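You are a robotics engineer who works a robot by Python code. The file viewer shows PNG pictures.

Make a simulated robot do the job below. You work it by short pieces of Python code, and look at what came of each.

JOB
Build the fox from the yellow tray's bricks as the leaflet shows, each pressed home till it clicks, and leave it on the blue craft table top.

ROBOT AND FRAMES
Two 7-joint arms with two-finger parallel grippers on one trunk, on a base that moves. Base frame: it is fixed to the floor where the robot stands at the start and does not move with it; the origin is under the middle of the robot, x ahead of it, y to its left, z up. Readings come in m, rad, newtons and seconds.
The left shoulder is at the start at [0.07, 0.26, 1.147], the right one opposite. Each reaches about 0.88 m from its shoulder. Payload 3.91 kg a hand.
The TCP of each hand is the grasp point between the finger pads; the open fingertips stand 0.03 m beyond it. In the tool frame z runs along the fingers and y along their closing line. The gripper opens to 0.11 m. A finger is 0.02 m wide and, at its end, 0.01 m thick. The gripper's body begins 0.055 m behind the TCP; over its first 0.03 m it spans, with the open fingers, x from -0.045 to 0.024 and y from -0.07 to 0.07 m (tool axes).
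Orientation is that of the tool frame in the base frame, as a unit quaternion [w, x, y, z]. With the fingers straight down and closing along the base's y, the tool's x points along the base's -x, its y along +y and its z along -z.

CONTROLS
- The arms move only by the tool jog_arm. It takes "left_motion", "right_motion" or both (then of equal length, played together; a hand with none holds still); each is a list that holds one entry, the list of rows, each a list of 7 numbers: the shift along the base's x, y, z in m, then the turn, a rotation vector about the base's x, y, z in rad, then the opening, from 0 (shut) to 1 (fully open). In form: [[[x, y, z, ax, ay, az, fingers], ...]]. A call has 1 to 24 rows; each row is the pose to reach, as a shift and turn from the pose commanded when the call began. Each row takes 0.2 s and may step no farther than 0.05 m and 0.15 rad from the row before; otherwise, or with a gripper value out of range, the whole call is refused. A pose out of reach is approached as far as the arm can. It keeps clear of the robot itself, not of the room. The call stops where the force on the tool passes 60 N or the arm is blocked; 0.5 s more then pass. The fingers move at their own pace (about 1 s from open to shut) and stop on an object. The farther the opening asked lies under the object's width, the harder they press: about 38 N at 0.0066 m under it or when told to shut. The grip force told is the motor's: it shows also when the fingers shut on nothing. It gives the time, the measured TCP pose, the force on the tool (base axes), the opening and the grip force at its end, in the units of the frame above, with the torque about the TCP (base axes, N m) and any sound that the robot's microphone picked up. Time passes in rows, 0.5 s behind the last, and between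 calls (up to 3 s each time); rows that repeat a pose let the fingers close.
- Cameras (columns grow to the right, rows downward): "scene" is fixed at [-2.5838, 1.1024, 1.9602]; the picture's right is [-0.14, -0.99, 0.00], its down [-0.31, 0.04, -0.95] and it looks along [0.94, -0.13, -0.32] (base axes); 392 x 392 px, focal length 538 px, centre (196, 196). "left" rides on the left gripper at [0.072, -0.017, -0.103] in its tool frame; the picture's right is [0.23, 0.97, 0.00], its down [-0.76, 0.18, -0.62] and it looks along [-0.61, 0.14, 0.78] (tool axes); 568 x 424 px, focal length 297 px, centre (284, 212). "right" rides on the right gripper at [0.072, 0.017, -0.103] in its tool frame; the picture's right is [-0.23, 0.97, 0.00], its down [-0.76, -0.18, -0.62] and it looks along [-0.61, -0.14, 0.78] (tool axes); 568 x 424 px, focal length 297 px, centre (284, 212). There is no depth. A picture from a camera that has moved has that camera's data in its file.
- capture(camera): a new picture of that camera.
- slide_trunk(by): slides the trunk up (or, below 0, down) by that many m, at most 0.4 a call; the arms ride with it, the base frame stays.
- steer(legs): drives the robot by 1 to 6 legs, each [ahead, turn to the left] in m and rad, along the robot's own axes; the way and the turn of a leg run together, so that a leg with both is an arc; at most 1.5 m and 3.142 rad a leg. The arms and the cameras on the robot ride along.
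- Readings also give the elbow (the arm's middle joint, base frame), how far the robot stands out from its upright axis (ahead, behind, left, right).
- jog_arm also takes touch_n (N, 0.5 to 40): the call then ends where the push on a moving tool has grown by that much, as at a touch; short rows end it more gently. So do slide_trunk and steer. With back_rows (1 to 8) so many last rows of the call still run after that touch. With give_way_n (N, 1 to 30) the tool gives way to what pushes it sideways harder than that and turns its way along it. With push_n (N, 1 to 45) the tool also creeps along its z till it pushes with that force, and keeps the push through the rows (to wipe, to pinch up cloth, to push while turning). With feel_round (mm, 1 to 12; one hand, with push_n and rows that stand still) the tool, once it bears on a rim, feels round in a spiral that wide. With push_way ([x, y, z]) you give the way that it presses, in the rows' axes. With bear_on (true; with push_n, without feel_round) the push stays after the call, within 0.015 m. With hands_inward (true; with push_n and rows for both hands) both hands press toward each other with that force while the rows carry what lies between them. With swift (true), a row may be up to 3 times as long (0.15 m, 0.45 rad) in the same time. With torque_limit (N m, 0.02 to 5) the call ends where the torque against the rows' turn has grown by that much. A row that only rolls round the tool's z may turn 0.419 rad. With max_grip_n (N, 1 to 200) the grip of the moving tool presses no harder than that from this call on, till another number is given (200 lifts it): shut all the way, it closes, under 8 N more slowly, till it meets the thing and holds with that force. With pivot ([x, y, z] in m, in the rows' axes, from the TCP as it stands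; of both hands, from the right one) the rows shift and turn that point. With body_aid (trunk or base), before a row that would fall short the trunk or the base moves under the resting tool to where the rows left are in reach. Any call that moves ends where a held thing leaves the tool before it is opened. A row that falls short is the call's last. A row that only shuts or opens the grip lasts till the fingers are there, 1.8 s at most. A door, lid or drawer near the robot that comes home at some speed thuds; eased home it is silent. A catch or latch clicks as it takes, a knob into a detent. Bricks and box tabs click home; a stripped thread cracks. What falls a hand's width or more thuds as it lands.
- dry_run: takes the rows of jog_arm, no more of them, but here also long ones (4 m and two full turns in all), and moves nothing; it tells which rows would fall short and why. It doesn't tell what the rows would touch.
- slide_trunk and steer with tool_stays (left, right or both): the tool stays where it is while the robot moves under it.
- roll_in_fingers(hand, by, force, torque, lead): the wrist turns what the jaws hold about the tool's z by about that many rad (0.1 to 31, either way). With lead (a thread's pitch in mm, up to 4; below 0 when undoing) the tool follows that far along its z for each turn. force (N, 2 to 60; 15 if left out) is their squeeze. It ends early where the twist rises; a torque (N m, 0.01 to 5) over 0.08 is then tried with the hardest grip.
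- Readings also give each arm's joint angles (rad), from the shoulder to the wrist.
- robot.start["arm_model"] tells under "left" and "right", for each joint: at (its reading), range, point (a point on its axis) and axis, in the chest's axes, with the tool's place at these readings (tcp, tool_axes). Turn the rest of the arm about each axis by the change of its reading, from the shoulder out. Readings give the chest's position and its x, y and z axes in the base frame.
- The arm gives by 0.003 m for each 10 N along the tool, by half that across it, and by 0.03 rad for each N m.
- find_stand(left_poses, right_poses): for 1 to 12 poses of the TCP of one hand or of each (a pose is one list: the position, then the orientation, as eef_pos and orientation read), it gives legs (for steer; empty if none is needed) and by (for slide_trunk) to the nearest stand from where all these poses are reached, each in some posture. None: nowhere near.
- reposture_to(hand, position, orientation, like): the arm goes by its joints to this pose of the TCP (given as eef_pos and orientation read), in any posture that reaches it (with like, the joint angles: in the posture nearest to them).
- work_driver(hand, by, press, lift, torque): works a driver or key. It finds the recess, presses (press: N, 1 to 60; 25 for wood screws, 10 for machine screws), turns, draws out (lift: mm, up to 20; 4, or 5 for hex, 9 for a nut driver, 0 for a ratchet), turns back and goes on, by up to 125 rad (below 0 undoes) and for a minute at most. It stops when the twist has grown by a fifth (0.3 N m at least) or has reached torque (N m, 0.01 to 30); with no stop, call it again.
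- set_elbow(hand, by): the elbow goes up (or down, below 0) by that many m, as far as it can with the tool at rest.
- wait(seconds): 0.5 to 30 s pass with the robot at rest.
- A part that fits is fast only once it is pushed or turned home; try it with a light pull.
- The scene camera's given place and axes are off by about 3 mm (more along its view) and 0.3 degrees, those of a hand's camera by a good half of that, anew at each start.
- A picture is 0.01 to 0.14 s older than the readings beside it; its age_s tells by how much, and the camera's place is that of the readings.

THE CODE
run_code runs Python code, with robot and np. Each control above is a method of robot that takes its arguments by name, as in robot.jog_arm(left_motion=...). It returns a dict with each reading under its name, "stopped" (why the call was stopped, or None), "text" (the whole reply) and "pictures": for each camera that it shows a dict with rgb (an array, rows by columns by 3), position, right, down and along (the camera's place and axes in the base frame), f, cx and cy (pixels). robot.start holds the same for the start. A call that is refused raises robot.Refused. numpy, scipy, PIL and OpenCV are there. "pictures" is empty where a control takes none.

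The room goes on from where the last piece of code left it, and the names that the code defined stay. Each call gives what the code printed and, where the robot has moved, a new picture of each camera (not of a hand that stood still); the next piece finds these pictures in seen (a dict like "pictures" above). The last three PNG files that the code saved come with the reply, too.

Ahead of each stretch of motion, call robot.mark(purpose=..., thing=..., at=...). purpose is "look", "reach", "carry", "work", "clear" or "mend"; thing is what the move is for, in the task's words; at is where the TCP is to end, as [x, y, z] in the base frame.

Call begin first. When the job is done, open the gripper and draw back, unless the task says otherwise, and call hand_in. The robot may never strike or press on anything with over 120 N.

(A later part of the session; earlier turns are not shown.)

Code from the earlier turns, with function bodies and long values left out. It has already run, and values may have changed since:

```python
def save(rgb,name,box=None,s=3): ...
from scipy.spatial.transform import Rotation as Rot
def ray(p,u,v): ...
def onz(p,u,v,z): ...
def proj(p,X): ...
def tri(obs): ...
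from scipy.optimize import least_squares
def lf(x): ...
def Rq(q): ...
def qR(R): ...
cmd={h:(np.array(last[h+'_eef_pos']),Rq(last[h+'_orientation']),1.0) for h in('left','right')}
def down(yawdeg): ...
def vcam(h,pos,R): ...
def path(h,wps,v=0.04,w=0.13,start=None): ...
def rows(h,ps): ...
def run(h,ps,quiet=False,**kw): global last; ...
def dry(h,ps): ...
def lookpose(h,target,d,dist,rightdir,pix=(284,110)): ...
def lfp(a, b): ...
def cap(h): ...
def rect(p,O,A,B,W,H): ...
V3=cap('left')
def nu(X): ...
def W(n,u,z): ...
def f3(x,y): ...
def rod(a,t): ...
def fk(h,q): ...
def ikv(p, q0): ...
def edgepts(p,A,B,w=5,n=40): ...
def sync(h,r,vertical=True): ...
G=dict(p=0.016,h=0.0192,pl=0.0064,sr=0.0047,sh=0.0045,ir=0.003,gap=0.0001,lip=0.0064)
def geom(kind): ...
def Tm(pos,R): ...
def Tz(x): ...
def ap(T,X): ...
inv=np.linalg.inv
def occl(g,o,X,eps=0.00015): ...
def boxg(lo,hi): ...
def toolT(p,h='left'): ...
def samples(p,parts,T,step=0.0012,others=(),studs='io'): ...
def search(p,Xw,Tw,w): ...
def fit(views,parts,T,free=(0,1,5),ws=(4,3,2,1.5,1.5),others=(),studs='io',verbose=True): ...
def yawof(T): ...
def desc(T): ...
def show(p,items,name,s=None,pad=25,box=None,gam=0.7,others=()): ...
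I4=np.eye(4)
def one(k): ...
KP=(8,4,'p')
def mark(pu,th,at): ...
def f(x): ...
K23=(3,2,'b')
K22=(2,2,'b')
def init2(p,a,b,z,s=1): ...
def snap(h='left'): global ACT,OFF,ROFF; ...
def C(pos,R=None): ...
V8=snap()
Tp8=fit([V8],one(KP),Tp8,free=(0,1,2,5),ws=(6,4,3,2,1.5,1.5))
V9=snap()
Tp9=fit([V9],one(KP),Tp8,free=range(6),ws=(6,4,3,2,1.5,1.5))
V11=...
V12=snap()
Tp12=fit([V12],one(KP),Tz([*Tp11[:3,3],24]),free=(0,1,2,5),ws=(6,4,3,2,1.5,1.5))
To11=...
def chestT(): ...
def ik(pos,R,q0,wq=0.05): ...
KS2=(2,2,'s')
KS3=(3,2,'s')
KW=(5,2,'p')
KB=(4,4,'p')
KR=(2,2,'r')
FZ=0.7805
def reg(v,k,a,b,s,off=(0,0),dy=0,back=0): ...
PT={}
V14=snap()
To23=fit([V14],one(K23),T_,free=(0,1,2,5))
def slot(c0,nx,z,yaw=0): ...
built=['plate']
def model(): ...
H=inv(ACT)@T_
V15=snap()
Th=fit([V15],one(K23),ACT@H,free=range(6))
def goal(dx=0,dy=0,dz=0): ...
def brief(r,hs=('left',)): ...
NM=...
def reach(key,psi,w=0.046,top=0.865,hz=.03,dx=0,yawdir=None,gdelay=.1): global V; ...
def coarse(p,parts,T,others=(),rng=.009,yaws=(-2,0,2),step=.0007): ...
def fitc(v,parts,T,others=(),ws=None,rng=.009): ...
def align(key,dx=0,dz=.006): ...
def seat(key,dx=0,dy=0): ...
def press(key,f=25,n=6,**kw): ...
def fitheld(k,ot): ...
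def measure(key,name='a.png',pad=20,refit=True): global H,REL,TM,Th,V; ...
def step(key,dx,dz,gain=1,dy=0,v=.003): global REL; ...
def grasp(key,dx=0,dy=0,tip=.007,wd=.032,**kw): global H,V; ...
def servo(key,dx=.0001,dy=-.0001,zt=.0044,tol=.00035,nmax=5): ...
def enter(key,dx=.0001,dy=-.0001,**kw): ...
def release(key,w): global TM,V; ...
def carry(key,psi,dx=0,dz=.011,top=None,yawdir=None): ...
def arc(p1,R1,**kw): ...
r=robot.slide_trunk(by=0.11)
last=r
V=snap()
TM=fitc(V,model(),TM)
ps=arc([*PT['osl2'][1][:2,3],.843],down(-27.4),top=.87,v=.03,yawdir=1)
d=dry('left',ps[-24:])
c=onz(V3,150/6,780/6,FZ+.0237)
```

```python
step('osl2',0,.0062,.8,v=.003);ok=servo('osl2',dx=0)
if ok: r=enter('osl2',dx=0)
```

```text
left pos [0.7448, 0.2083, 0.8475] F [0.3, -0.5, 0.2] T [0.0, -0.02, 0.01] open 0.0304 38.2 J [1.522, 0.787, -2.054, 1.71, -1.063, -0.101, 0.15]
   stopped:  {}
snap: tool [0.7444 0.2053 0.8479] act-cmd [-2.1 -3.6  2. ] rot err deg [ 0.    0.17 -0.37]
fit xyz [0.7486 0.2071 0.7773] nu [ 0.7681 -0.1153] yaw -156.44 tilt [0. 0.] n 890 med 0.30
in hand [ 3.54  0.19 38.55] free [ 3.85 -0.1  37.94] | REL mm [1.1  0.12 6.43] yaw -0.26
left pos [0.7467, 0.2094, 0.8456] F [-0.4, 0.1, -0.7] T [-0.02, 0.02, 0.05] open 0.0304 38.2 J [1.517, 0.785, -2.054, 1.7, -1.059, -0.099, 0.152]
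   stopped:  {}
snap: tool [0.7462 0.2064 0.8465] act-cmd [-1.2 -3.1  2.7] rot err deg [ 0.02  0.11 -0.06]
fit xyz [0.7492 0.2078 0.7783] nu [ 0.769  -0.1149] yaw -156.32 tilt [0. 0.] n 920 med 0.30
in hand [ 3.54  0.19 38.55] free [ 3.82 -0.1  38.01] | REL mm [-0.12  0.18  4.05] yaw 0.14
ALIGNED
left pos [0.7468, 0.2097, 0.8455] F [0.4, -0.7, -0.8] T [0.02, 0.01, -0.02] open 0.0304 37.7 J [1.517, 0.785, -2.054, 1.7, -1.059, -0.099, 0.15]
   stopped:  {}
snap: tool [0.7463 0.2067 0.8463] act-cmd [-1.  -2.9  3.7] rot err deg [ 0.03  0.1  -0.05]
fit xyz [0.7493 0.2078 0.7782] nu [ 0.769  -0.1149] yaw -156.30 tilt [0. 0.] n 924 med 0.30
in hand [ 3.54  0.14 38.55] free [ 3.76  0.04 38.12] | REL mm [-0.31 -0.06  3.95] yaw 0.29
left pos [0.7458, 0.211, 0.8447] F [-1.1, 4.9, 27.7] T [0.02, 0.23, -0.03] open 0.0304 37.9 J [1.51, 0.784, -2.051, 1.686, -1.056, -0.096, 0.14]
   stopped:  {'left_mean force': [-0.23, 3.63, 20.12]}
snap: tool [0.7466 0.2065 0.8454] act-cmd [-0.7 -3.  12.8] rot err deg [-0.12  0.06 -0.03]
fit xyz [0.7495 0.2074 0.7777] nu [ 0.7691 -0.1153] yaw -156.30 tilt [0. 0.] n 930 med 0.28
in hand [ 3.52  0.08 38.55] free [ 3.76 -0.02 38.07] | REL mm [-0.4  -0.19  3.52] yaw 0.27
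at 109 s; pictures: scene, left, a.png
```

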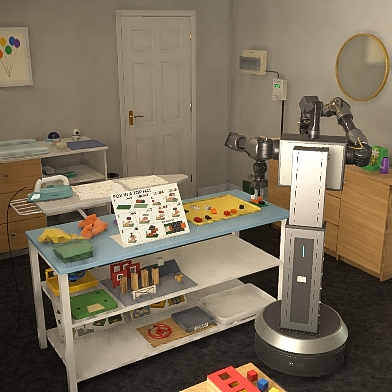

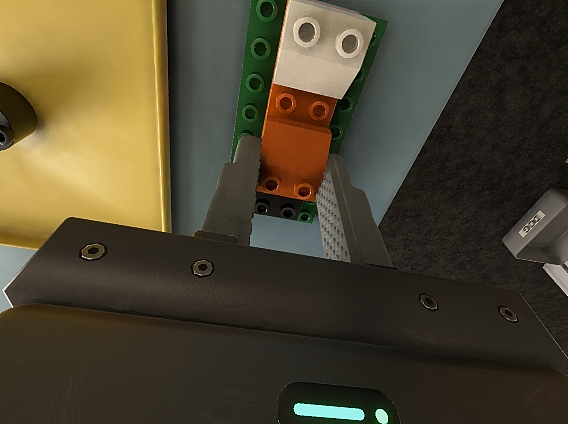

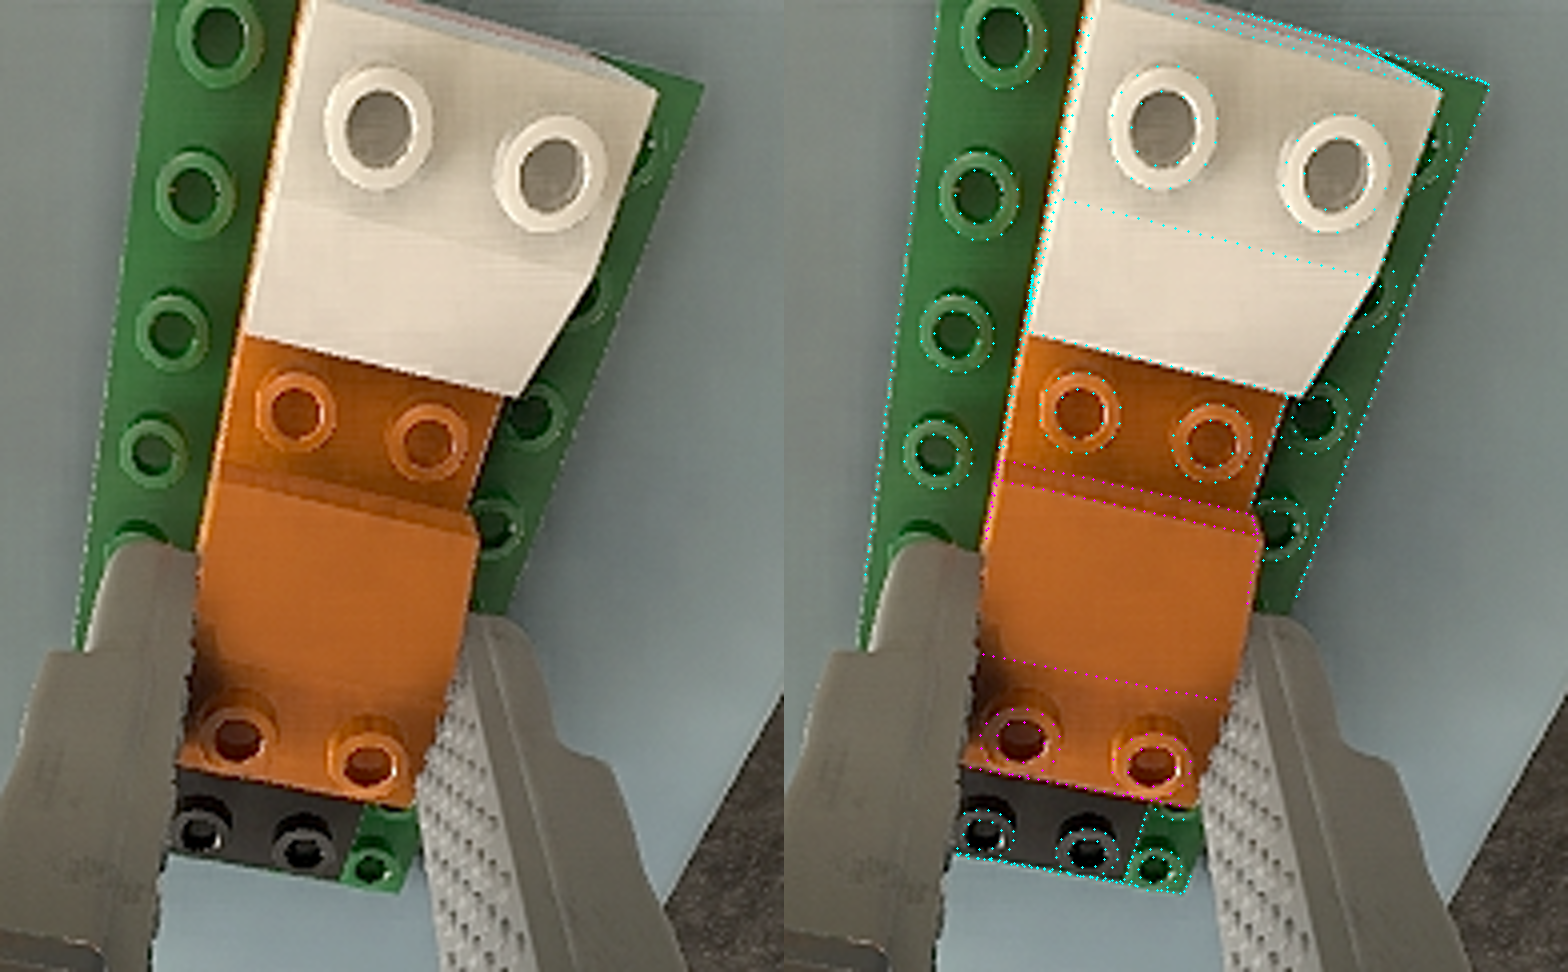

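```python
Vfail=V;TMfail=TM.copy();Thfail=Th.copy()
def unload(key,up=.0016,dx=0,dy=0):
    mark('mend',NM[key],ACT[:3,3]+[0,0,up])
    r=run('left',path('left',[(cmd['left'][0]+[0,0,last['left_ft_force'][2]*.00042+up]+TM[:3,:3]@[dx,dy,0],None,None,0.005)]));measure(key)
unload('osl2')
def calib(sets,names,extra=('rx','ry','k1'),it=3):
    x=np.zeros(len(names)+3+4*len(sets));data=[]
    for v,parts,T,ot in sets:
        X,Tn,ty=samples(v,parts(),T,others=ot);J=[]
        from scipy.spatial import cKDTree
        for n in names:
            G[n]+=1e-6;X2=samples(v,parts(),T,others=ot)[0];G[n]-=1e-6
            dd,ii=cKDTree(X2).query(X);J.append(np.where(dd[:,None]<1e-5,(X2[ii]-X)/1e-6,0))
        data.append((v,T,X,np.array(J),*search(v,ap(T,X),Tn@T[:3,:3].T,1.5)))
    nn=len(names)
    def f(x):
        out=[]
        for i,(v,T,X,J,q,n,wt) in enumerate(data):
            d=x[nn+3+4*i:nn+7+4*i];Rt=toolT(v)[:3,:3];T2=T.copy();T2[:3,3]+=d[:3]*1e-3
            T2[:3,:3]=Rot.from_rotvec(Rt@np.radians([x[nn],x[nn+1],0])+[0,0,np.radians(d[3])]).as_matrix()@T[:3,:3]
            uv=proj(v,ap(T2,X+np.tensordot(x[:nn]*1e-3,J,1)));c=(uv-[284,212])/297.1;uv=[284,212]+297.1*c*(1+x[nn+2]*.01*(c**2).sum(1)[:,None])
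            out.append(((uv-q)*n).sum(1)*np.sqrt(wt))
        return np.r_[np.concatenate(out),0 if 'k1' in extra else x[nn+2]*100]
    r=least_squares(f,x,loss='soft_l1',f_scale=.3);print(dict(zip(names+['rx','ry','k1%'],r.x[:nn+3].round(3))),np.abs(f(x)).mean(),np.abs(r.fun).mean());print(r.x[nn+3:].reshape(-1,4).round(2))
    return r.x
def mkSL():
    pl_,h_=G['pl'],G['h']
    return dict(plate=(KP,I4),o23=(K23,slot(2,3,pl_)),blk=(K22,slot(5,2,pl_)),o22b=(K22,slot(0,2,pl_)),wsl=(KS2,slot(0,2,pl_+h_)),osl2=(KS2,slot(3,2,pl_+h_,180)),w22=(K22,slot(5,2,pl_+h_)),
 r23=(K23,slot(4,3,pl_+2*h_)),wpl=(KW,slot(4,5,pl_+3*h_)),o22a=(K22,slot(4,2,2*pl_+3*h_)),osl3=(KS3,slot(6,3,2*pl_+3*h_)),bpl=(KB,slot(3,4,2*pl_+4*h_)),rnd=(KR,slot(4,2,3*pl_+4*h_)))
mp=lambda:[mkSL()[k] for k in built]
sets=[(V8,lambda:one(KP),Tp8,()),(V12,lambda:one(KP),Tp12,()),(V14,lambda:one(K23),To23,()),(V11,lambda:one(K23),To11,()),(Vfail,mp,TMfail,[(KS2,Thfail)]),(Vfail,lambda:one(KS2),Thfail,()),(V,mp,TM.copy(),[(KS2,Th)]),(V,lambda:one(KS2),Th.copy(),())]
x=calib(sets,['sh','sr','ir','gap','h','pl','lip']);x=calib(sets,['sh','sr','ir','gap','h','pl','lip'],extra=());x=calib(sets,['sh','sr','ir','gap','lip'],extra=())
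```

```text
left pos [0.7464, 0.2082, 0.8464] F [-0.9, 0.6, -0.6] T [-0.02, -0.01, 0.0] open 0.0304 38.0 J [1.517, 0.789, -2.047, 1.702, -1.066, -0.099, 0.15]
   stopped:  {}
snap: tool [0.7466 0.2077 0.8463] act-cmd [-0.7 -1.9  0.6] rot err deg [ 0.12  0.12 -0.22]
fit xyz [0.7488 0.2088 0.7768] nu [ 0.769  -0.1138] yaw -156.43 tilt [0. 0.] n 942 med 0.31
in hand [ 3.56  0.36 38.55] free [ 3.61  0.35 38.45] | REL mm [-1.03  0.47  5.33] yaw -0.28
{'sh': np.float64(-0.355), 'sr': np.float64(-0.068), 'ir': np.float64(0.052), 'gap': np.float64(0.112), 'h': np.float64(0.293), 'pl': np.float64(-5.461), 'lip': np.float64(0.725), 'rx': np.float64(-0.069), 'ry': np.float64(0.057), 'k1%': np.float64(0.353)} 0.3113987022121793 0.27098330550215793
[[-0.04  0.02  5.87  0.01]
 [-0.08 -0.06  5.66  0.  ]
 [-0.17  0.16  0.33  0.06]
 [ 0.12 -0.31 -0.01 -0.1 ]
 [ 0.03  0.    5.64  0.07]
 [ 0.61  0.46  1.12  0.12]
 [ 0.03  0.    5.65  0.06]
 [ 0.47  0.31  0.77 -0.03]]
{'sh': np.float64(-0.33), 'sr': np.float64(-0.069), 'ir': np.float64(0.051), 'gap': np.float64(0.108), 'h': np.float64(0.272), 'pl': np.float64(-5.08), 'lip': np.float64(0.768), 'rx': np.float64(-0.06), 'ry': np.float64(0.095), 'k1%': np.float64(0.001)} 0.3113987022121793 0.27225968209438217
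[[-0.09  0.1   5.6   0.02]
 [ 0.07  0.05  5.62  0.01]
 [-0.2   0.18  0.38  0.06]
 [ 0.41 -0.26  0.41 -0.08]
 [ 0.14  0.08  5.44  0.08]
 [ 0.65  0.49  1.19  0.12]
 [ 0.14  0.08  5.46  0.06]
 [ 0.51  0.35  0.83 -0.04]]
{'sh': np.float64(-0.34), 'sr': np.float64(-0.069), 'ir': np.float64(0.05), 'gap': np.float64(0.114), 'lip': np.float64(0.789), 'rx': np.float64(-0.009), 'ry': np.float64(0.097), 'k1%': np.float64(0.0)} 0.3113987022121793 0.2810522022780896
[[-0.08  0.08  0.48  0.01]
 [ 0.06  0.05  0.51  0.01]
 [-0.29  0.24  0.81  0.03]
 [ 0.51 -0.31  0.81 -0.11]
 [ 0.13  0.09  0.51  0.06]
 [ 0.83  0.65  1.8   0.08]
 [ 0.13  0.09  0.52  0.05]
 [ 0.68  0.5   1.41 -0.06]]
at 109 s; pictures: scene, a.png
```

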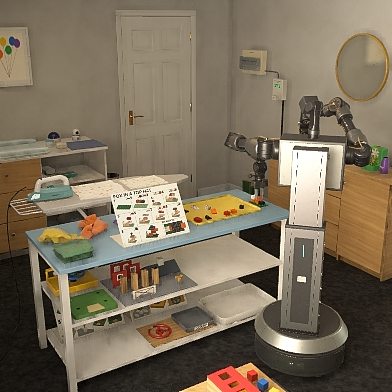

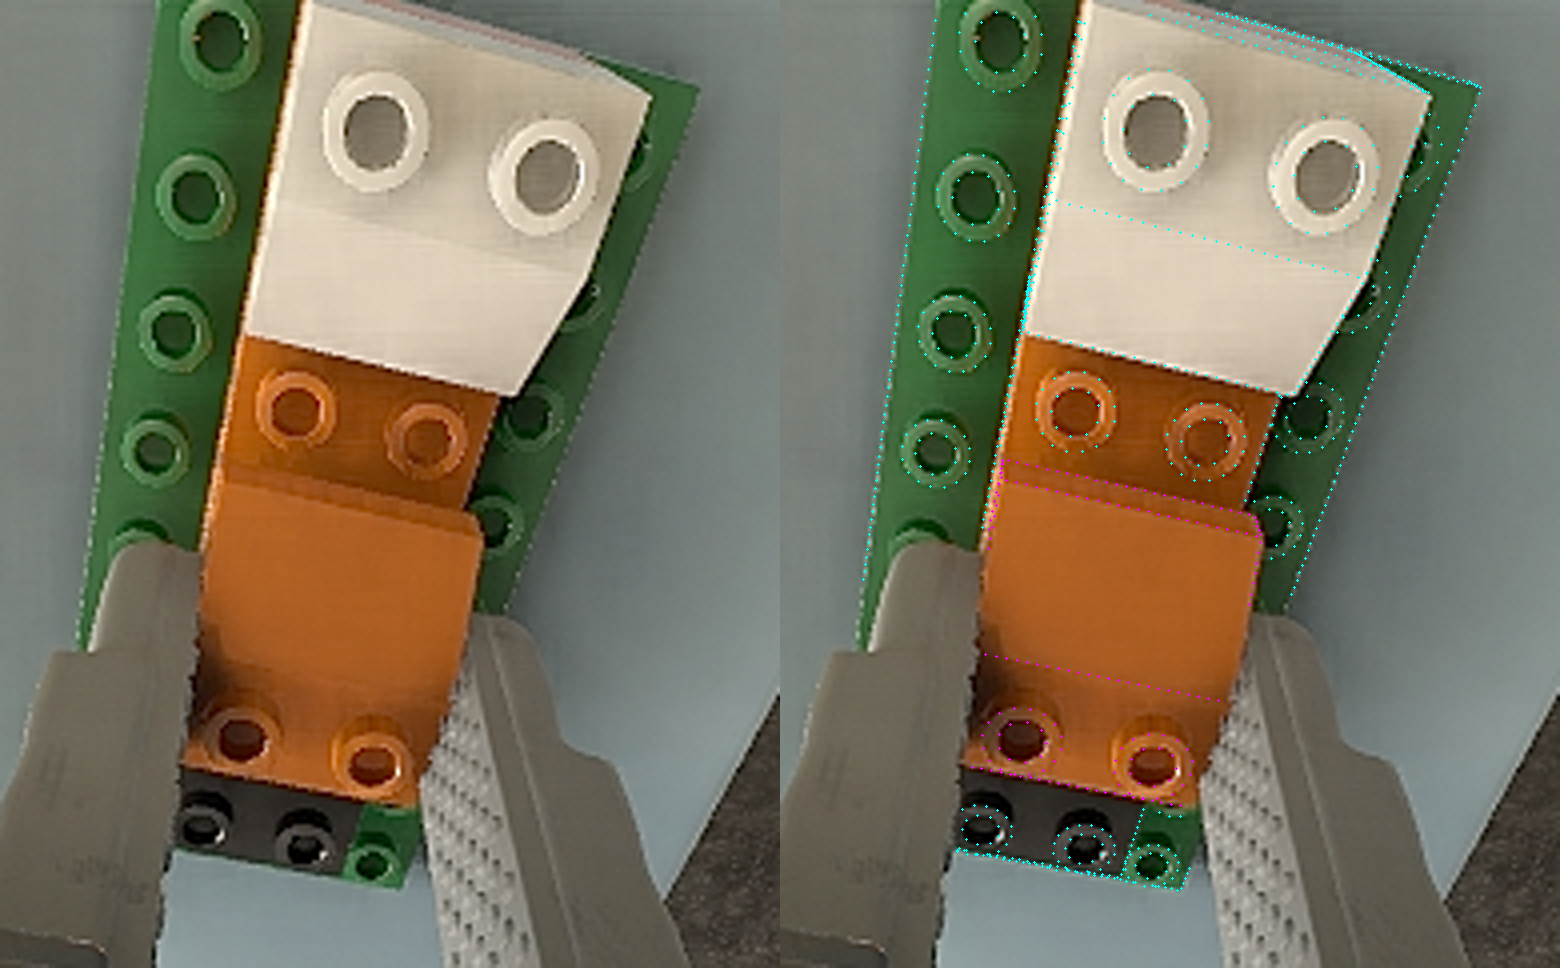

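```python
G.update(sh=.00415,sr=.00463,ir=.0029,gap=.0002,lip=.007);SL=mkSL()
from scipy.spatial import cKDTree
_search=search
def search(p,Xw,Tw,w):
    q,n,wt=_search(p,Xw,Tw,w)
    if w<=2:
        uv=proj(p,Xw);pr=cKDTree(uv).query_pairs(2.8,output_type='ndarray')
        if len(pr):
            i,j=pr.T;bad=(np.linalg.norm(Xw[i]-Xw[j],axis=1)>.004)&(np.abs((n[i]*n[j]).sum(1))>.93)&(np.abs(((uv[i]-uv[j])*n[i]).sum(1))>.3)
            wt[i[bad]]*=.05;wt[j[bad]]*=.05
    return q,n,wt
def rel(v,key,Th,TM):
    k=SL[key][0];TM=fitc(v,model(),TM,[(k,Th)],rng=.002);Th=fit([v],one(k),Th,free=(0,1,2,5),ws=(3,2,2,1.5,1.5,1.5,1.5,1.5))
    S_=TM@SL[key][1];print((TM[:3,:3].T@(Th[:3,3]-S_[:3,3])*1e3).round(2),((inv(toolT(v))@Th)[:3,3]*1e3).round(2));return Th,TM
a1,b1=rel(Vfail,'osl2',Thfail,TMfail);a2,b2=rel(V,'osl2',Th,TM)
T8=fitc(V8,one(KP),Tp8);T12=fitc(V12,one(KP),Tp12);T14=fitc(V14,one(K23),To23);T11=fitc(V11,one(K23),To11)
sets=[(V8,lambda:one(KP),T8,()),(V12,lambda:one(KP),T12,()),(V14,lambda:one(K23),T14,()),(V11,lambda:one(K23),T11,()),(Vfail,mp,b1,[(KS2,a1)]),(Vfail,lambda:one(KS2),a1,()),(V,mp,b2,[(KS2,a2)]),(V,lambda:one(KS2),a2,())]
x=calib(sets,['sh','sr','ir','gap','h','lip'],extra=())
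T9=fitc(V9,one(KP),Tp9);print((inv(toolT(V9))@T9)[:3,3]*1e3)
T15=fitc(V15,one(K23),Tz([.7585,.2145,.7945,24.5]));print((inv(toolT(V15))@T15)[:3,3]*1e3)
```

```text
fit xyz [0.7495 0.2074 0.7778] nu [ 0.769  -0.1154] yaw -156.31 tilt [0. 0.] n 960 med 0.13
fit xyz [0.7505 0.2079 0.808 ] nu [ 0.7702 -0.1153] yaw 23.17 tilt [ 0.32 -0.19] n 183 med 0.14
[-1.15 -0.06  4.55] [ 4.22  0.26 37.37]
fit xyz [0.7488 0.2087 0.777 ] nu [ 0.769  -0.1139] yaw -156.48 tilt [0. 0.] n 980 med 0.15
fit xyz [0.7505 0.2092 0.8089] nu [ 0.7707 -0.1142] yaw 23.16 tilt [ 0.37 -0.42] n 183 med 0.13
[-1.75  0.26  6.34] [ 4.22  0.22 37.37]
fit xyz [0.7465 0.4598 0.7816] nu [0.869  0.1164] yaw 110.89 tilt [0. 0.] n 1173 med 0.13
fit xyz [0.7493 0.2057 0.7784] nu [ 0.7682 -0.1169] yaw 24.03 tilt [0. 0.] n 1113 med 0.13
fit xyz [0.726  0.3079 0.7816] nu [ 0.7884 -0.014 ] yaw 37.90 tilt [0. 0.] n 357 med 0.17
fit xyz [0.7258 0.3033 0.7821] nu [ 0.7864 -0.0181] yaw 37.78 tilt [0. 0.] n 293 med 0.16
{'sh': np.float64(-0.139), 'sr': np.float64(-0.01), 'ir': np.float64(0.002), 'gap': np.float64(0.109), 'h': np.float64(0.194), 'lip': np.float64(0.161), 'rx': np.float64(0.042), 'ry': np.float64(0.076), 'k1%': np.float64(0.0)} 0.20199334798298385 0.1920197432674305
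[[-0.06  0.06  0.27  0.01]
 [ 0.03  0.02  0.21 -0.  ]
 [-0.21  0.16  0.36  0.01]
 [ 0.34 -0.19  0.33 -0.05]
 [ 0.1   0.08  0.26  0.06]
 [ 0.25  0.21  0.41 -0.02]
 [ 0.1   0.09  0.25  0.05]
 [ 0.25  0.21  0.4  -0.03]]
fit xyz [0.7466 0.4595 0.7829] nu [0.8689 0.1161] yaw 110.82 tilt [-0.25  0.16] n 980 med 0.14
[ 0.9579  0.3404 32.3267]
fit xyz [0.7583 0.2148 0.7955] nu [ 0.7801 -0.1122] yaw 24.56 tilt [0. 0.] n 311 med 0.15
[ 0.6522  0.3851 38.0503]
at 109 s; pictures: none, as the robot has not moved
```

```python
G.update(sh=.00405,sr=.00462,gap=.00024,lip=.0071,h=.01925);SL=mkSL();FZ=.7815;TIP=.0320
H[:3,3]=[.00402,.0003,.0377];measure('osl2')
def enter(key,dx=0,dy=0,**kw):
    step(key,dx,.003,.3,dy=dy,v=.001);d,y=REL
    if abs(d[0]-dx)<.00045 and abs(d[1]-dy)<.00045: return press(key,**kw)
    print('NOT PRESSED')
ok=servo('osl2',dx=0,dy=0,zt=.0046)
if ok: r=enter('osl2')
```

```text
snap: tool [0.7466 0.2077 0.8463] act-cmd [-0.7 -1.9  0.6] rot err deg [ 0.12  0.12 -0.22]
fit xyz [0.7488 0.2087 0.7771] nu [ 0.769  -0.1139] yaw -156.47 tilt [0. 0.] n 978 med 0.15
in hand [ 4.1  0.3 37.7] free [ 4.41  0.15 37.05] | REL mm [-1.62  0.35  5.86] yaw -0.37
left pos [0.7444, 0.2081, 0.8463] F [-0.8, -0.5, -0.5] T [0.0, 0.03, -0.03] open 0.0304 37.5 J [1.513, 0.789, -2.046, 1.707, -1.066, -0.105, 0.155]
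   stopped:  {}
snap: tool [0.7443 0.2058 0.8463] act-cmd [-1.6 -3.4  1.8] rot err deg [ 0.04  0.14 -0.36]
fit xyz [0.7489 0.2072 0.778 ] nu [ 0.7685 -0.1153] yaw -156.30 tilt [0. 0.] n 914 med 0.12
in hand [ 4.08  0.32 37.7 ] free [ 4.39  0.15 37.06] | REL mm [ 0.81 -0.28  4.97] yaw -0.48
left pos [0.7445, 0.2083, 0.8463] F [0.4, 0.8, 0.3] T [0.03, 0.01, 0.01] open 0.0304 37.7 J [1.513, 0.789, -2.046, 1.705, -1.066, -0.105, 0.162]
   stopped:  {}
snap: tool [0.7438 0.2069 0.8455] act-cmd [-2.9 -2.4  1.3] rot err deg [-0.07  0.2  -0.32]
fit xyz [0.7483 0.208  0.7771] nu [ 0.7682 -0.1144] yaw -156.29 tilt [0. 0.] n 916 med 0.10
in hand [ 4.08  0.27 37.7 ] free [ 4.41  0.11 37.02] | REL mm [ 0.67 -0.56  4.99] yaw 0.06
left pos [0.7451, 0.209, 0.8461] F [0.4, 0.3, 0.7] T [-0.03, -0.02, -0.05] open 0.0304 38.3 J [1.513, 0.787, -2.044, 1.7, -1.066, -0.101, 0.159]
   stopped:  {}
snap: tool [0.7474 0.2056 0.8466] act-cmd [ 0.  -3.5  2.9] rot err deg [-0.03  0.2  -0.31]
fit xyz [0.7506 0.2066 0.7783] nu [ 0.7698 -0.1166] yaw -156.35 tilt [0. 0.] n 947 med 0.12
in hand [ 4.11  0.32 37.7 ] free [ 4.4   0.17 37.09] | REL mm [-0.65 -0.16  4.96] yaw 0.04
left pos [0.747, 0.2088, 0.8459] F [-0.9, -0.7, 0.0] T [-0.01, 0.0, 0.01] open 0.0304 38.1 J [1.51, 0.784, -2.044, 1.696, -1.065, -0.101, 0.159]
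   stopped:  {}
snap: tool [0.7456 0.2067 0.8449] act-cmd [-1.3 -2.1  1.5] rot err deg [ 0.04  0.31 -0.36]
fit xyz [0.7494 0.2083 0.7779] nu [ 0.7693 -0.1145] yaw -156.26 tilt [0. 0.] n 928 med 0.11
in hand [ 4.11  0.33 37.7 ] free [ 4.41  0.19 37.07] | REL mm [0.1  0.14 3.65] yaw -0.12
ALIGNED
left pos [0.747, 0.2087, 0.8458] F [0.3, -0.5, -0.6] T [-0.03, -0.02, -0.04] open 0.0304 38.2 J [1.51, 0.784, -2.044, 1.696, -1.065, -0.103, 0.159]
   stopped:  {}
snap: tool [0.7457 0.2067 0.8449] act-cmd [-1.3 -2.1  2.1] rot err deg [ 0.04  0.3  -0.36]
fit xyz [0.7494 0.2083 0.7779] nu [ 0.7694 -0.1146] yaw -156.29 tilt [0. 0.] n 928 med 0.12
in hand [ 4.1   0.33 37.7 ] free [ 4.38  0.21 37.12] | REL mm [0.14 0.13 3.57] yaw -0.10
left pos [0.7453, 0.2088, 0.8408] F [-1.1, 4.2, 25.2] T [0.09, 0.02, 0.0] open 0.0304 38.0 J [1.496, 0.78, -2.042, 1.681, -1.056, -0.108, 0.15]
   stopped:  {'left_mean force': [-0.14, 3.13, 16.93], 'heard': 'click'}
snap: tool [0.7457 0.2038 0.8412] act-cmd [-1.2 -5.  11.5] rot err deg [ 0.03 -0.09 -0.3 ]
fit xyz [0.7498 0.2054 0.7781] nu [ 0.7685 -0.1173] yaw -156.24 tilt [0. 0.] n 943 med 0.12
in hand [ 4.09  0.3  37.7 ] free [ 4.49  0.17 36.93] | REL mm [ 0.16  0.1  -0.23] yaw -0.08
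at 113 s; pictures: scene, right, left, a.png
```

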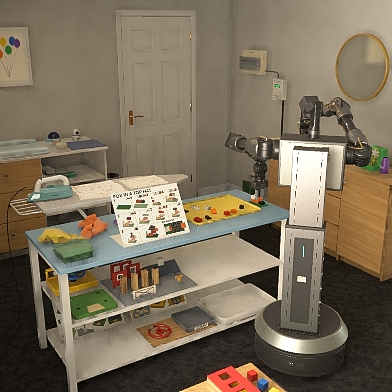

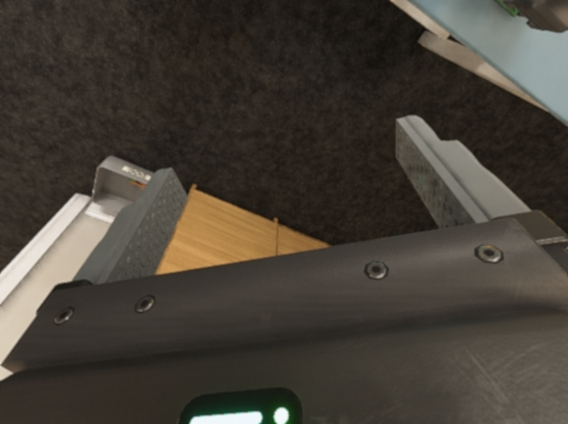

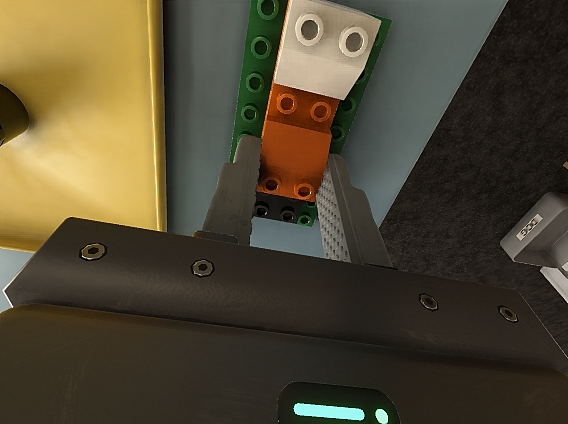

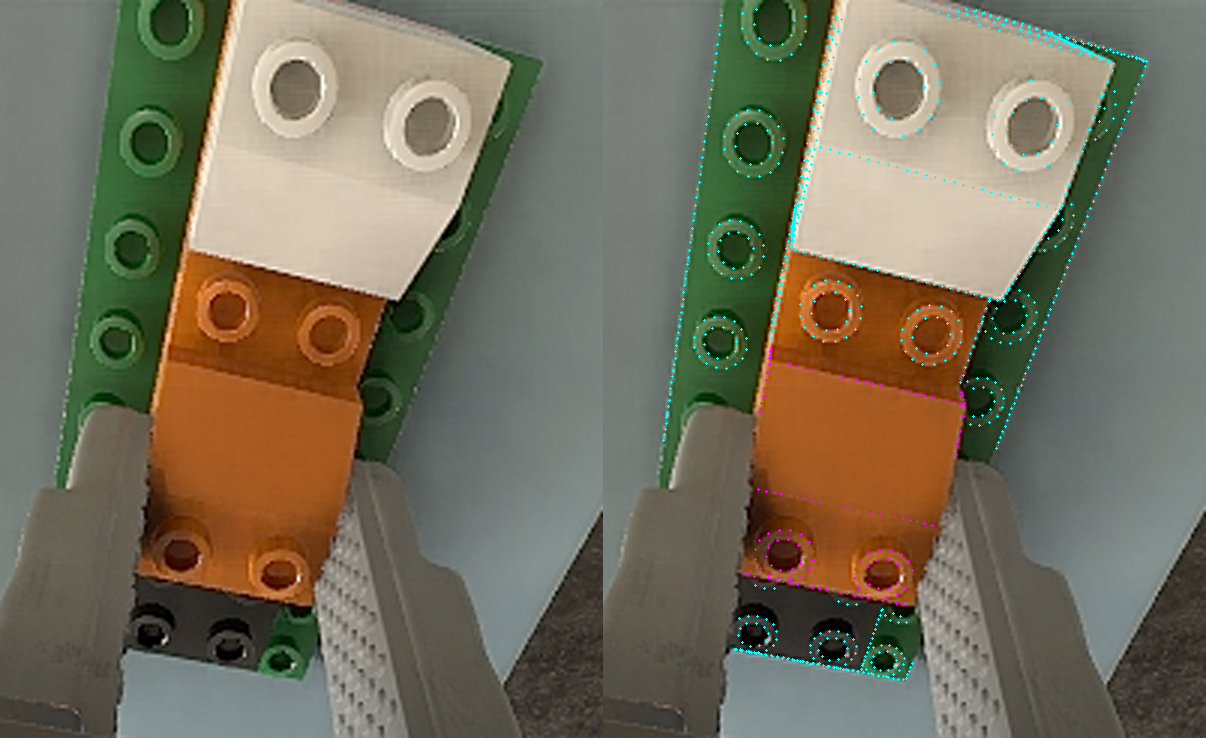

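```python
def servo(key,dx=.0001,dy=0,zt=.0046,tol=.00035,nmax=5,gain=.62):
    for i in range(nmax+1):
        d,y=REL
        if abs(d[0]-dx)<tol and abs(d[1]-dy)<tol and d[2]<zt+.0007 and abs(y)<.6: print('ALIGNED');return True
        if i<nmax: step(key,dx,zt if d[2]>zt+.0002 or d[2]<.0041 else d[2],gain,dy=dy,v=.002)
    return False
def enter(key,dx=.0001,dy=0,**kw):
    if REL[0][2]>.0039: step(key,dx,.003,.3,dy=dy,v=.001)
    d,y=REL
    if abs(d[0]-dx)<.00045 and abs(d[1]-dy)<.00045: return press(key,**kw)
    print('NOT PRESSED')
release('osl2',.048);reach('w22',-131.3,top=.885)
```

```text
left pos [0.7448, 0.209, 0.8403] F [0.1, -0.6, -0.2] T [-0.02, -0.02, -0.02] open 0.0485 0.0 J [1.497, 0.784, -2.04, 1.695, -1.059, -0.115, 0.157]
   stopped:  {}
snap: tool [0.7447 0.2053 0.8403] act-cmd [-2.2 -3.5  0. ] rot err deg [ 0.1  -0.17 -0.24]
fit xyz [0.7493 0.2067 0.7778] nu [ 0.7686 -0.1159] yaw -156.18 tilt [0. 0.] n 1490 med 0.12
part in tool after release [ 4.7  0.6 36.9]
left pos [0.6828, 0.5665, 0.8436] F [0.2, -0.3, 0.5] T [0.0, -0.02, 0.01] open 0.0454 0.1 J [1.492, 1.576, -2.072, 1.614, -0.991, -0.021, -0.274]
   stopped:  {}
snap: tool [0.6858 0.5634 0.8436] act-cmd [-0.3 -2.9  0.1] rot err deg [-0.23 -0.09 -0.15]
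elbow [0.7084 0.3699 1.2393]
fit xyz [0.683  0.5662 0.7827] nu [0.8542 0.2394] yaw 48.74 tilt [0. 0.] n 266 med 0.15
in tool [ 0.3 -4.2 60.9]
at 118 s; pictures: scene, left, a.png
```

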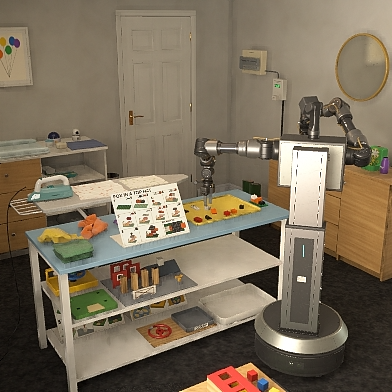

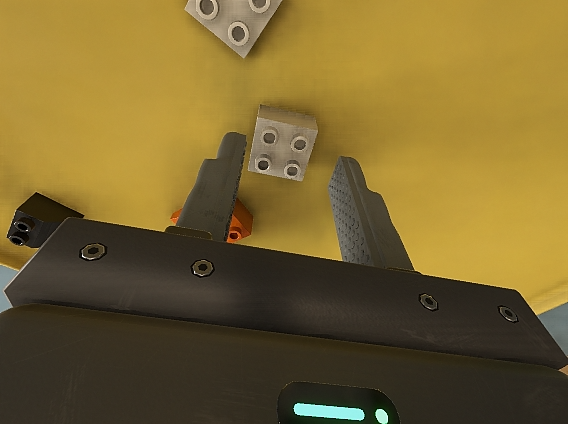

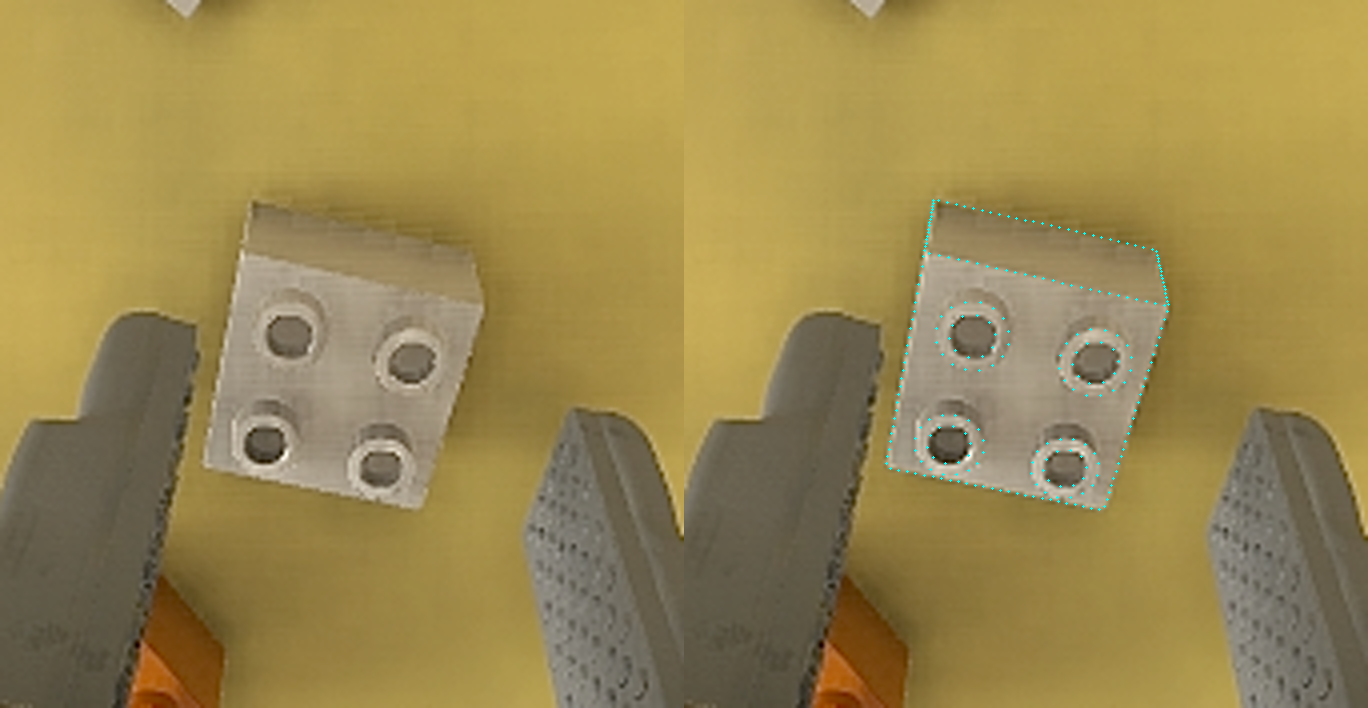

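```python
T_=PT['wpl'][1].copy();T_[2,3]=FZ;T_[:2,3]=[.7185,.6439];PT['wpl']=(KW,fitc(V,one(KW),T_))
grasp('w22',tip=.006);carry('w22',yawof(TM),dx=.007,dz=.010,top=.89)
```

```text
fit xyz [0.7178 0.6418 0.7824] nu [0.9168 0.2944] yaw 23.02 tilt [0. 0.] n 104 med 0.09
snap: tool [0.6832 0.5669 0.8201] act-cmd [-0.1 -2.1 -0.4] rot err deg [ 0.11 -0.06 -0.24]
fit xyz [0.6825 0.5667 0.7821] nu [0.854  0.2401] yaw 48.89 tilt [0. 0.] n 308 med 0.12
before closing [-0.8 -0.2 38. ]
left pos [0.6826, 0.5696, 0.8209] F [-0.7, -1.0, -0.4] T [0.0, 0.05, 0.0] open 0.0305 37.6 J [1.429, 1.539, -2.112, 1.581, -0.892, -0.017, -0.265]
   stopped:  {'left_mean force': [-0.13, 0.28, 0.13]}
snap: tool [0.6829 0.5656 0.8209] act-cmd [-0.3 -3.4  0.4] rot err deg [ 0.08 -0.1  -0.33]
fit xyz [0.6827 0.5653 0.7832] nu [0.8537 0.2387] yaw 48.96 tilt [-0.03  0.03] n 221 med 0.18
in hand [-0.53  0.21 37.71]
used [-0.7   0.26 38.01]
left pos [0.7128, 0.1942, 0.8509] F [-0.1, -0.5, -0.6] T [0.01, -0.02, -0.02] open 0.0305 38.4 J [1.45, 0.794, -1.92, 1.822, -1.169, -0.188, 0.269]
   stopped:  {}
snap: tool [0.714  0.1908 0.8521] act-cmd [-0.7 -2.9  0.9] rot err deg [ 0.01 -0.01 -0.02]
fit xyz [0.7506 0.2072 0.779 ] nu [ 0.77  -0.116] yaw -156.20 tilt [0. 0.] n 776 med 0.15
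in hand [-0.75  0.26 38.01] free [-0.7   0.24 37.9 ] | REL mm [8.86 0.53 9.42] yaw 0.29
at 123 s; pictures: scene, left, a.png
```

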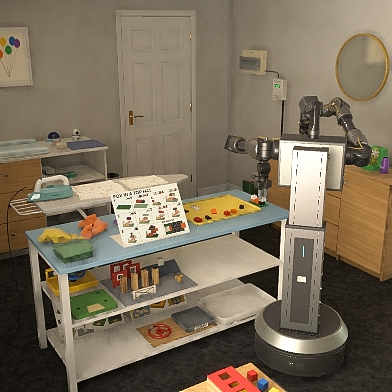

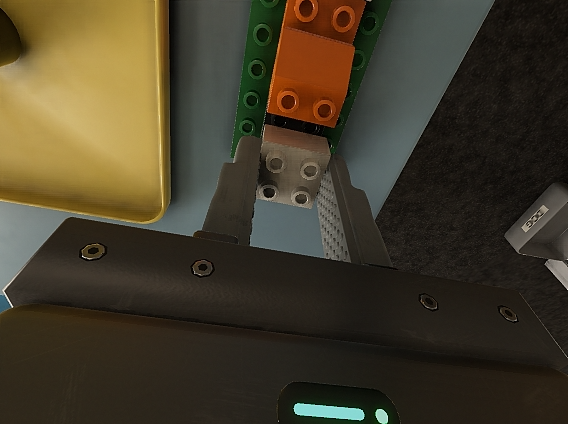

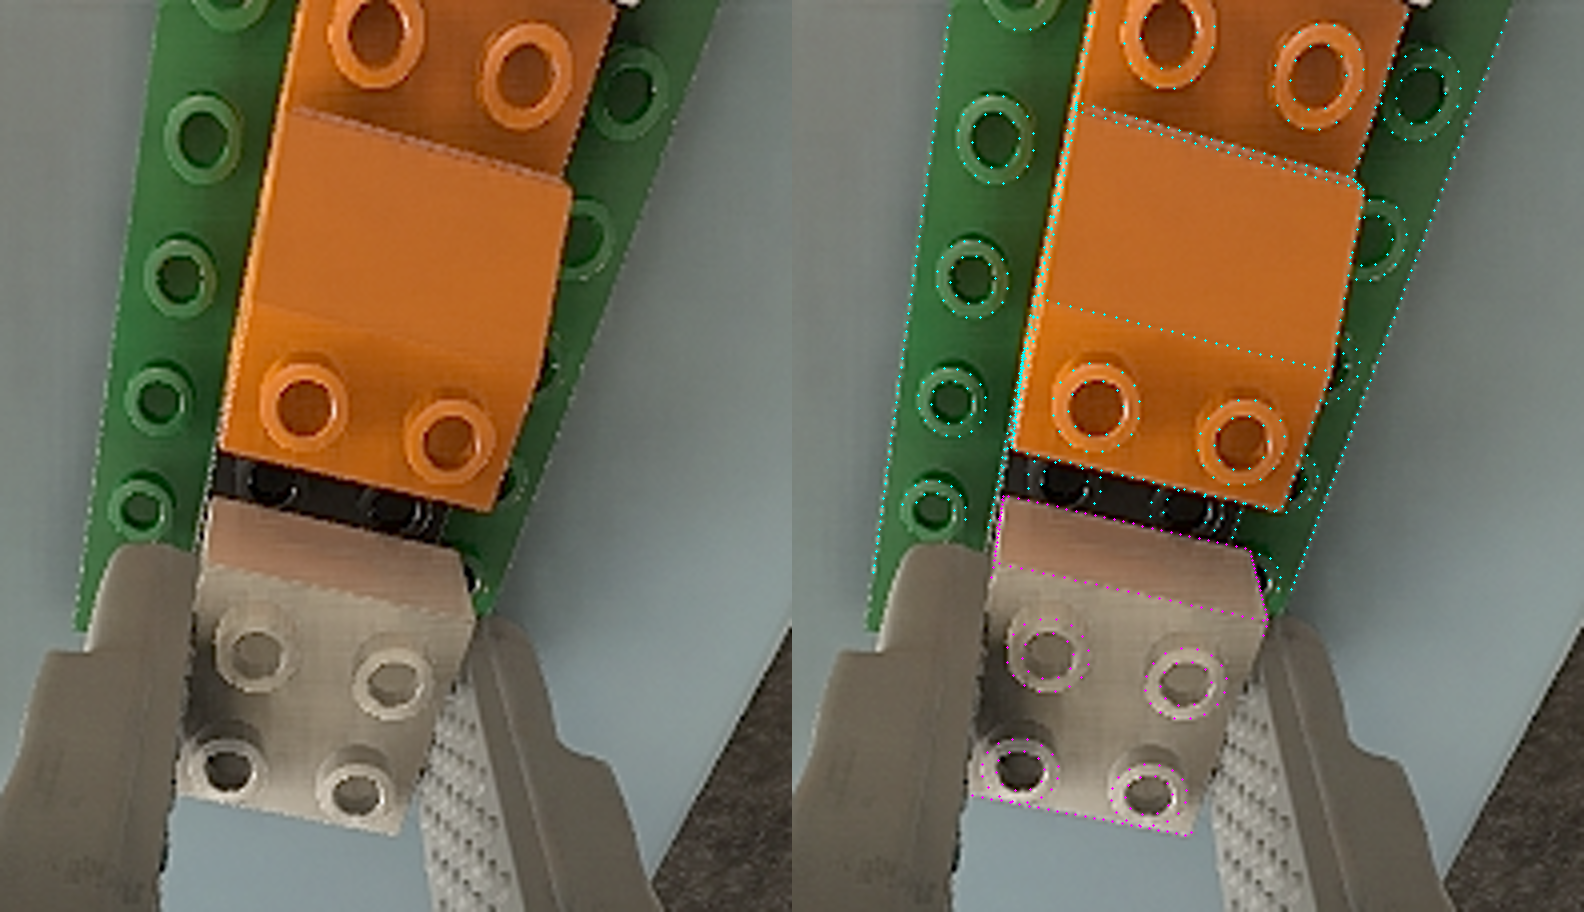

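```python
step('w22',.0005,.006,.85,v=.004);ok=servo('w22')
if ok: r=enter('w22')
```

```text
left pos [0.7197, 0.1961, 0.8477] F [-0.5, 0.4, 0.7] T [0.02, -0.01, 0.0] open 0.0305 38.2 J [1.445, 0.798, -1.922, 1.792, -1.159, -0.18, 0.229]
   stopped:  {}
snap: tool [0.7208 0.195  0.848 ] act-cmd [-0.2 -2.   0.3] rot err deg [-0.02 -0.03 -0.16]
fit xyz [0.7509 0.2079 0.7782] nu [ 0.7705 -0.1155] yaw -156.04 tilt [0. 0.] n 812 med 0.15
in hand [-0.72  0.28 38.01] free [-0.6   0.24 37.78] | REL mm [ 1.43 -0.13  6.17] yaw -0.46
left pos [0.7198, 0.197, 0.8462] F [0.8, -0.1, 0.3] T [0.0, 0.0, -0.03] open 0.0305 37.4 J [1.442, 0.798, -1.922, 1.789, -1.157, -0.18, 0.234]
   stopped:  {}
snap: tool [0.7195 0.1943 0.8462] act-cmd [-2.2 -2.9  0.1] rot err deg [ 0.01  0.05 -0.02]
fit xyz [0.7496 0.2069 0.7779] nu [ 0.7689 -0.1159] yaw -156.10 tilt [0. 0.] n 815 med 0.13
in hand [-0.73  0.26 38.01] free [-0.6   0.21 37.77] | REL mm [ 1.31 -0.45  4.7 ] yaw 0.10
left pos [0.7207, 0.1959, 0.8465] F [-0.7, 0.5, 0.3] T [-0.02, -0.02, 0.03] open 0.0305 37.7 J [1.457, 0.792, -1.946, 1.787, -1.14, -0.173, 0.236]
   stopped:  {}
snap: tool [0.7211 0.1939 0.8467] act-cmd [-1.4 -3.3  0.6] rot err deg [ 0.02  0.05 -0.02]
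fit xyz [0.7498 0.2068 0.7779] nu [ 0.7691 -0.1161] yaw -156.08 tilt [0. 0.] n 818 med 0.13
in hand [-0.72  0.26 38.01] free [-0.6   0.22 37.8 ] | REL mm [0.17 0.35 5.16] yaw 0.09
left pos [0.7207, 0.1961, 0.8462] F [-0.4, 0.4, -0.1] T [-0.02, 0.01, 0.05] open 0.0305 38.3 J [1.456, 0.792, -1.946, 1.785, -1.14, -0.173, 0.234]
   stopped:  {}
snap: tool [0.7212 0.1942 0.8464] act-cmd [-1.3 -3.3  0.8] rot err deg [ 0.05  0.05 -0.02]
fit xyz [0.75   0.2068 0.778 ] nu [ 0.7692 -0.1162] yaw -156.12 tilt [0. 0.] n 810 med 0.13
in hand [-0.73  0.25 38.01] free [-0.68  0.23 37.91] | REL mm [0.14 0.07 4.75] yaw 0.09
ALIGNED
left pos [0.7209, 0.1967, 0.8456] F [-0.2, -0.2, 0.7] T [0.01, 0.02, -0.01] open 0.0305 38.0 J [1.454, 0.792, -1.946, 1.784, -1.14, -0.173, 0.232]
   stopped:  {}
snap: tool [0.721  0.1943 0.8459] act-cmd [-1.5 -3.2  2. ] rot err deg [-0.    0.08  0.02]
fit xyz [0.7495 0.2065 0.7783] nu [ 0.7687 -0.1162] yaw -155.95 tilt [0. 0.] n 812 med 0.13
in hand [-0.74  0.26 38.01] free [-0.71  0.25 37.95] | REL mm [-0.23 -0.24  3.89] yaw -0.03
left pos [0.7205, 0.1976, 0.843] F [0.0, 3.0, 25.8] T [0.09, 0.1, 0.02] open 0.0305 37.8 J [1.442, 0.787, -1.944, 1.766, -1.133, -0.176, 0.222]
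   stopped:  {'left_mean force': [-0.74, 2.24, 16.99], 'heard': 'click'}
snap: tool [0.7213 0.1931 0.8417] act-cmd [-1.2 -4.4 10. ] rot err deg [ 0.15 -0.11  0.01]
fit xyz [0.75   0.2054 0.7776] nu [ 0.7687 -0.1174] yaw -156.00 tilt [0. 0.] n 800 med 0.13
in hand [-0.76  0.27 38.01] free [-0.86  0.3  38.17] | REL mm [-0.19 -0.19  0.43] yaw 0.02
at 128 s; pictures: scene, right, left, a.png
```

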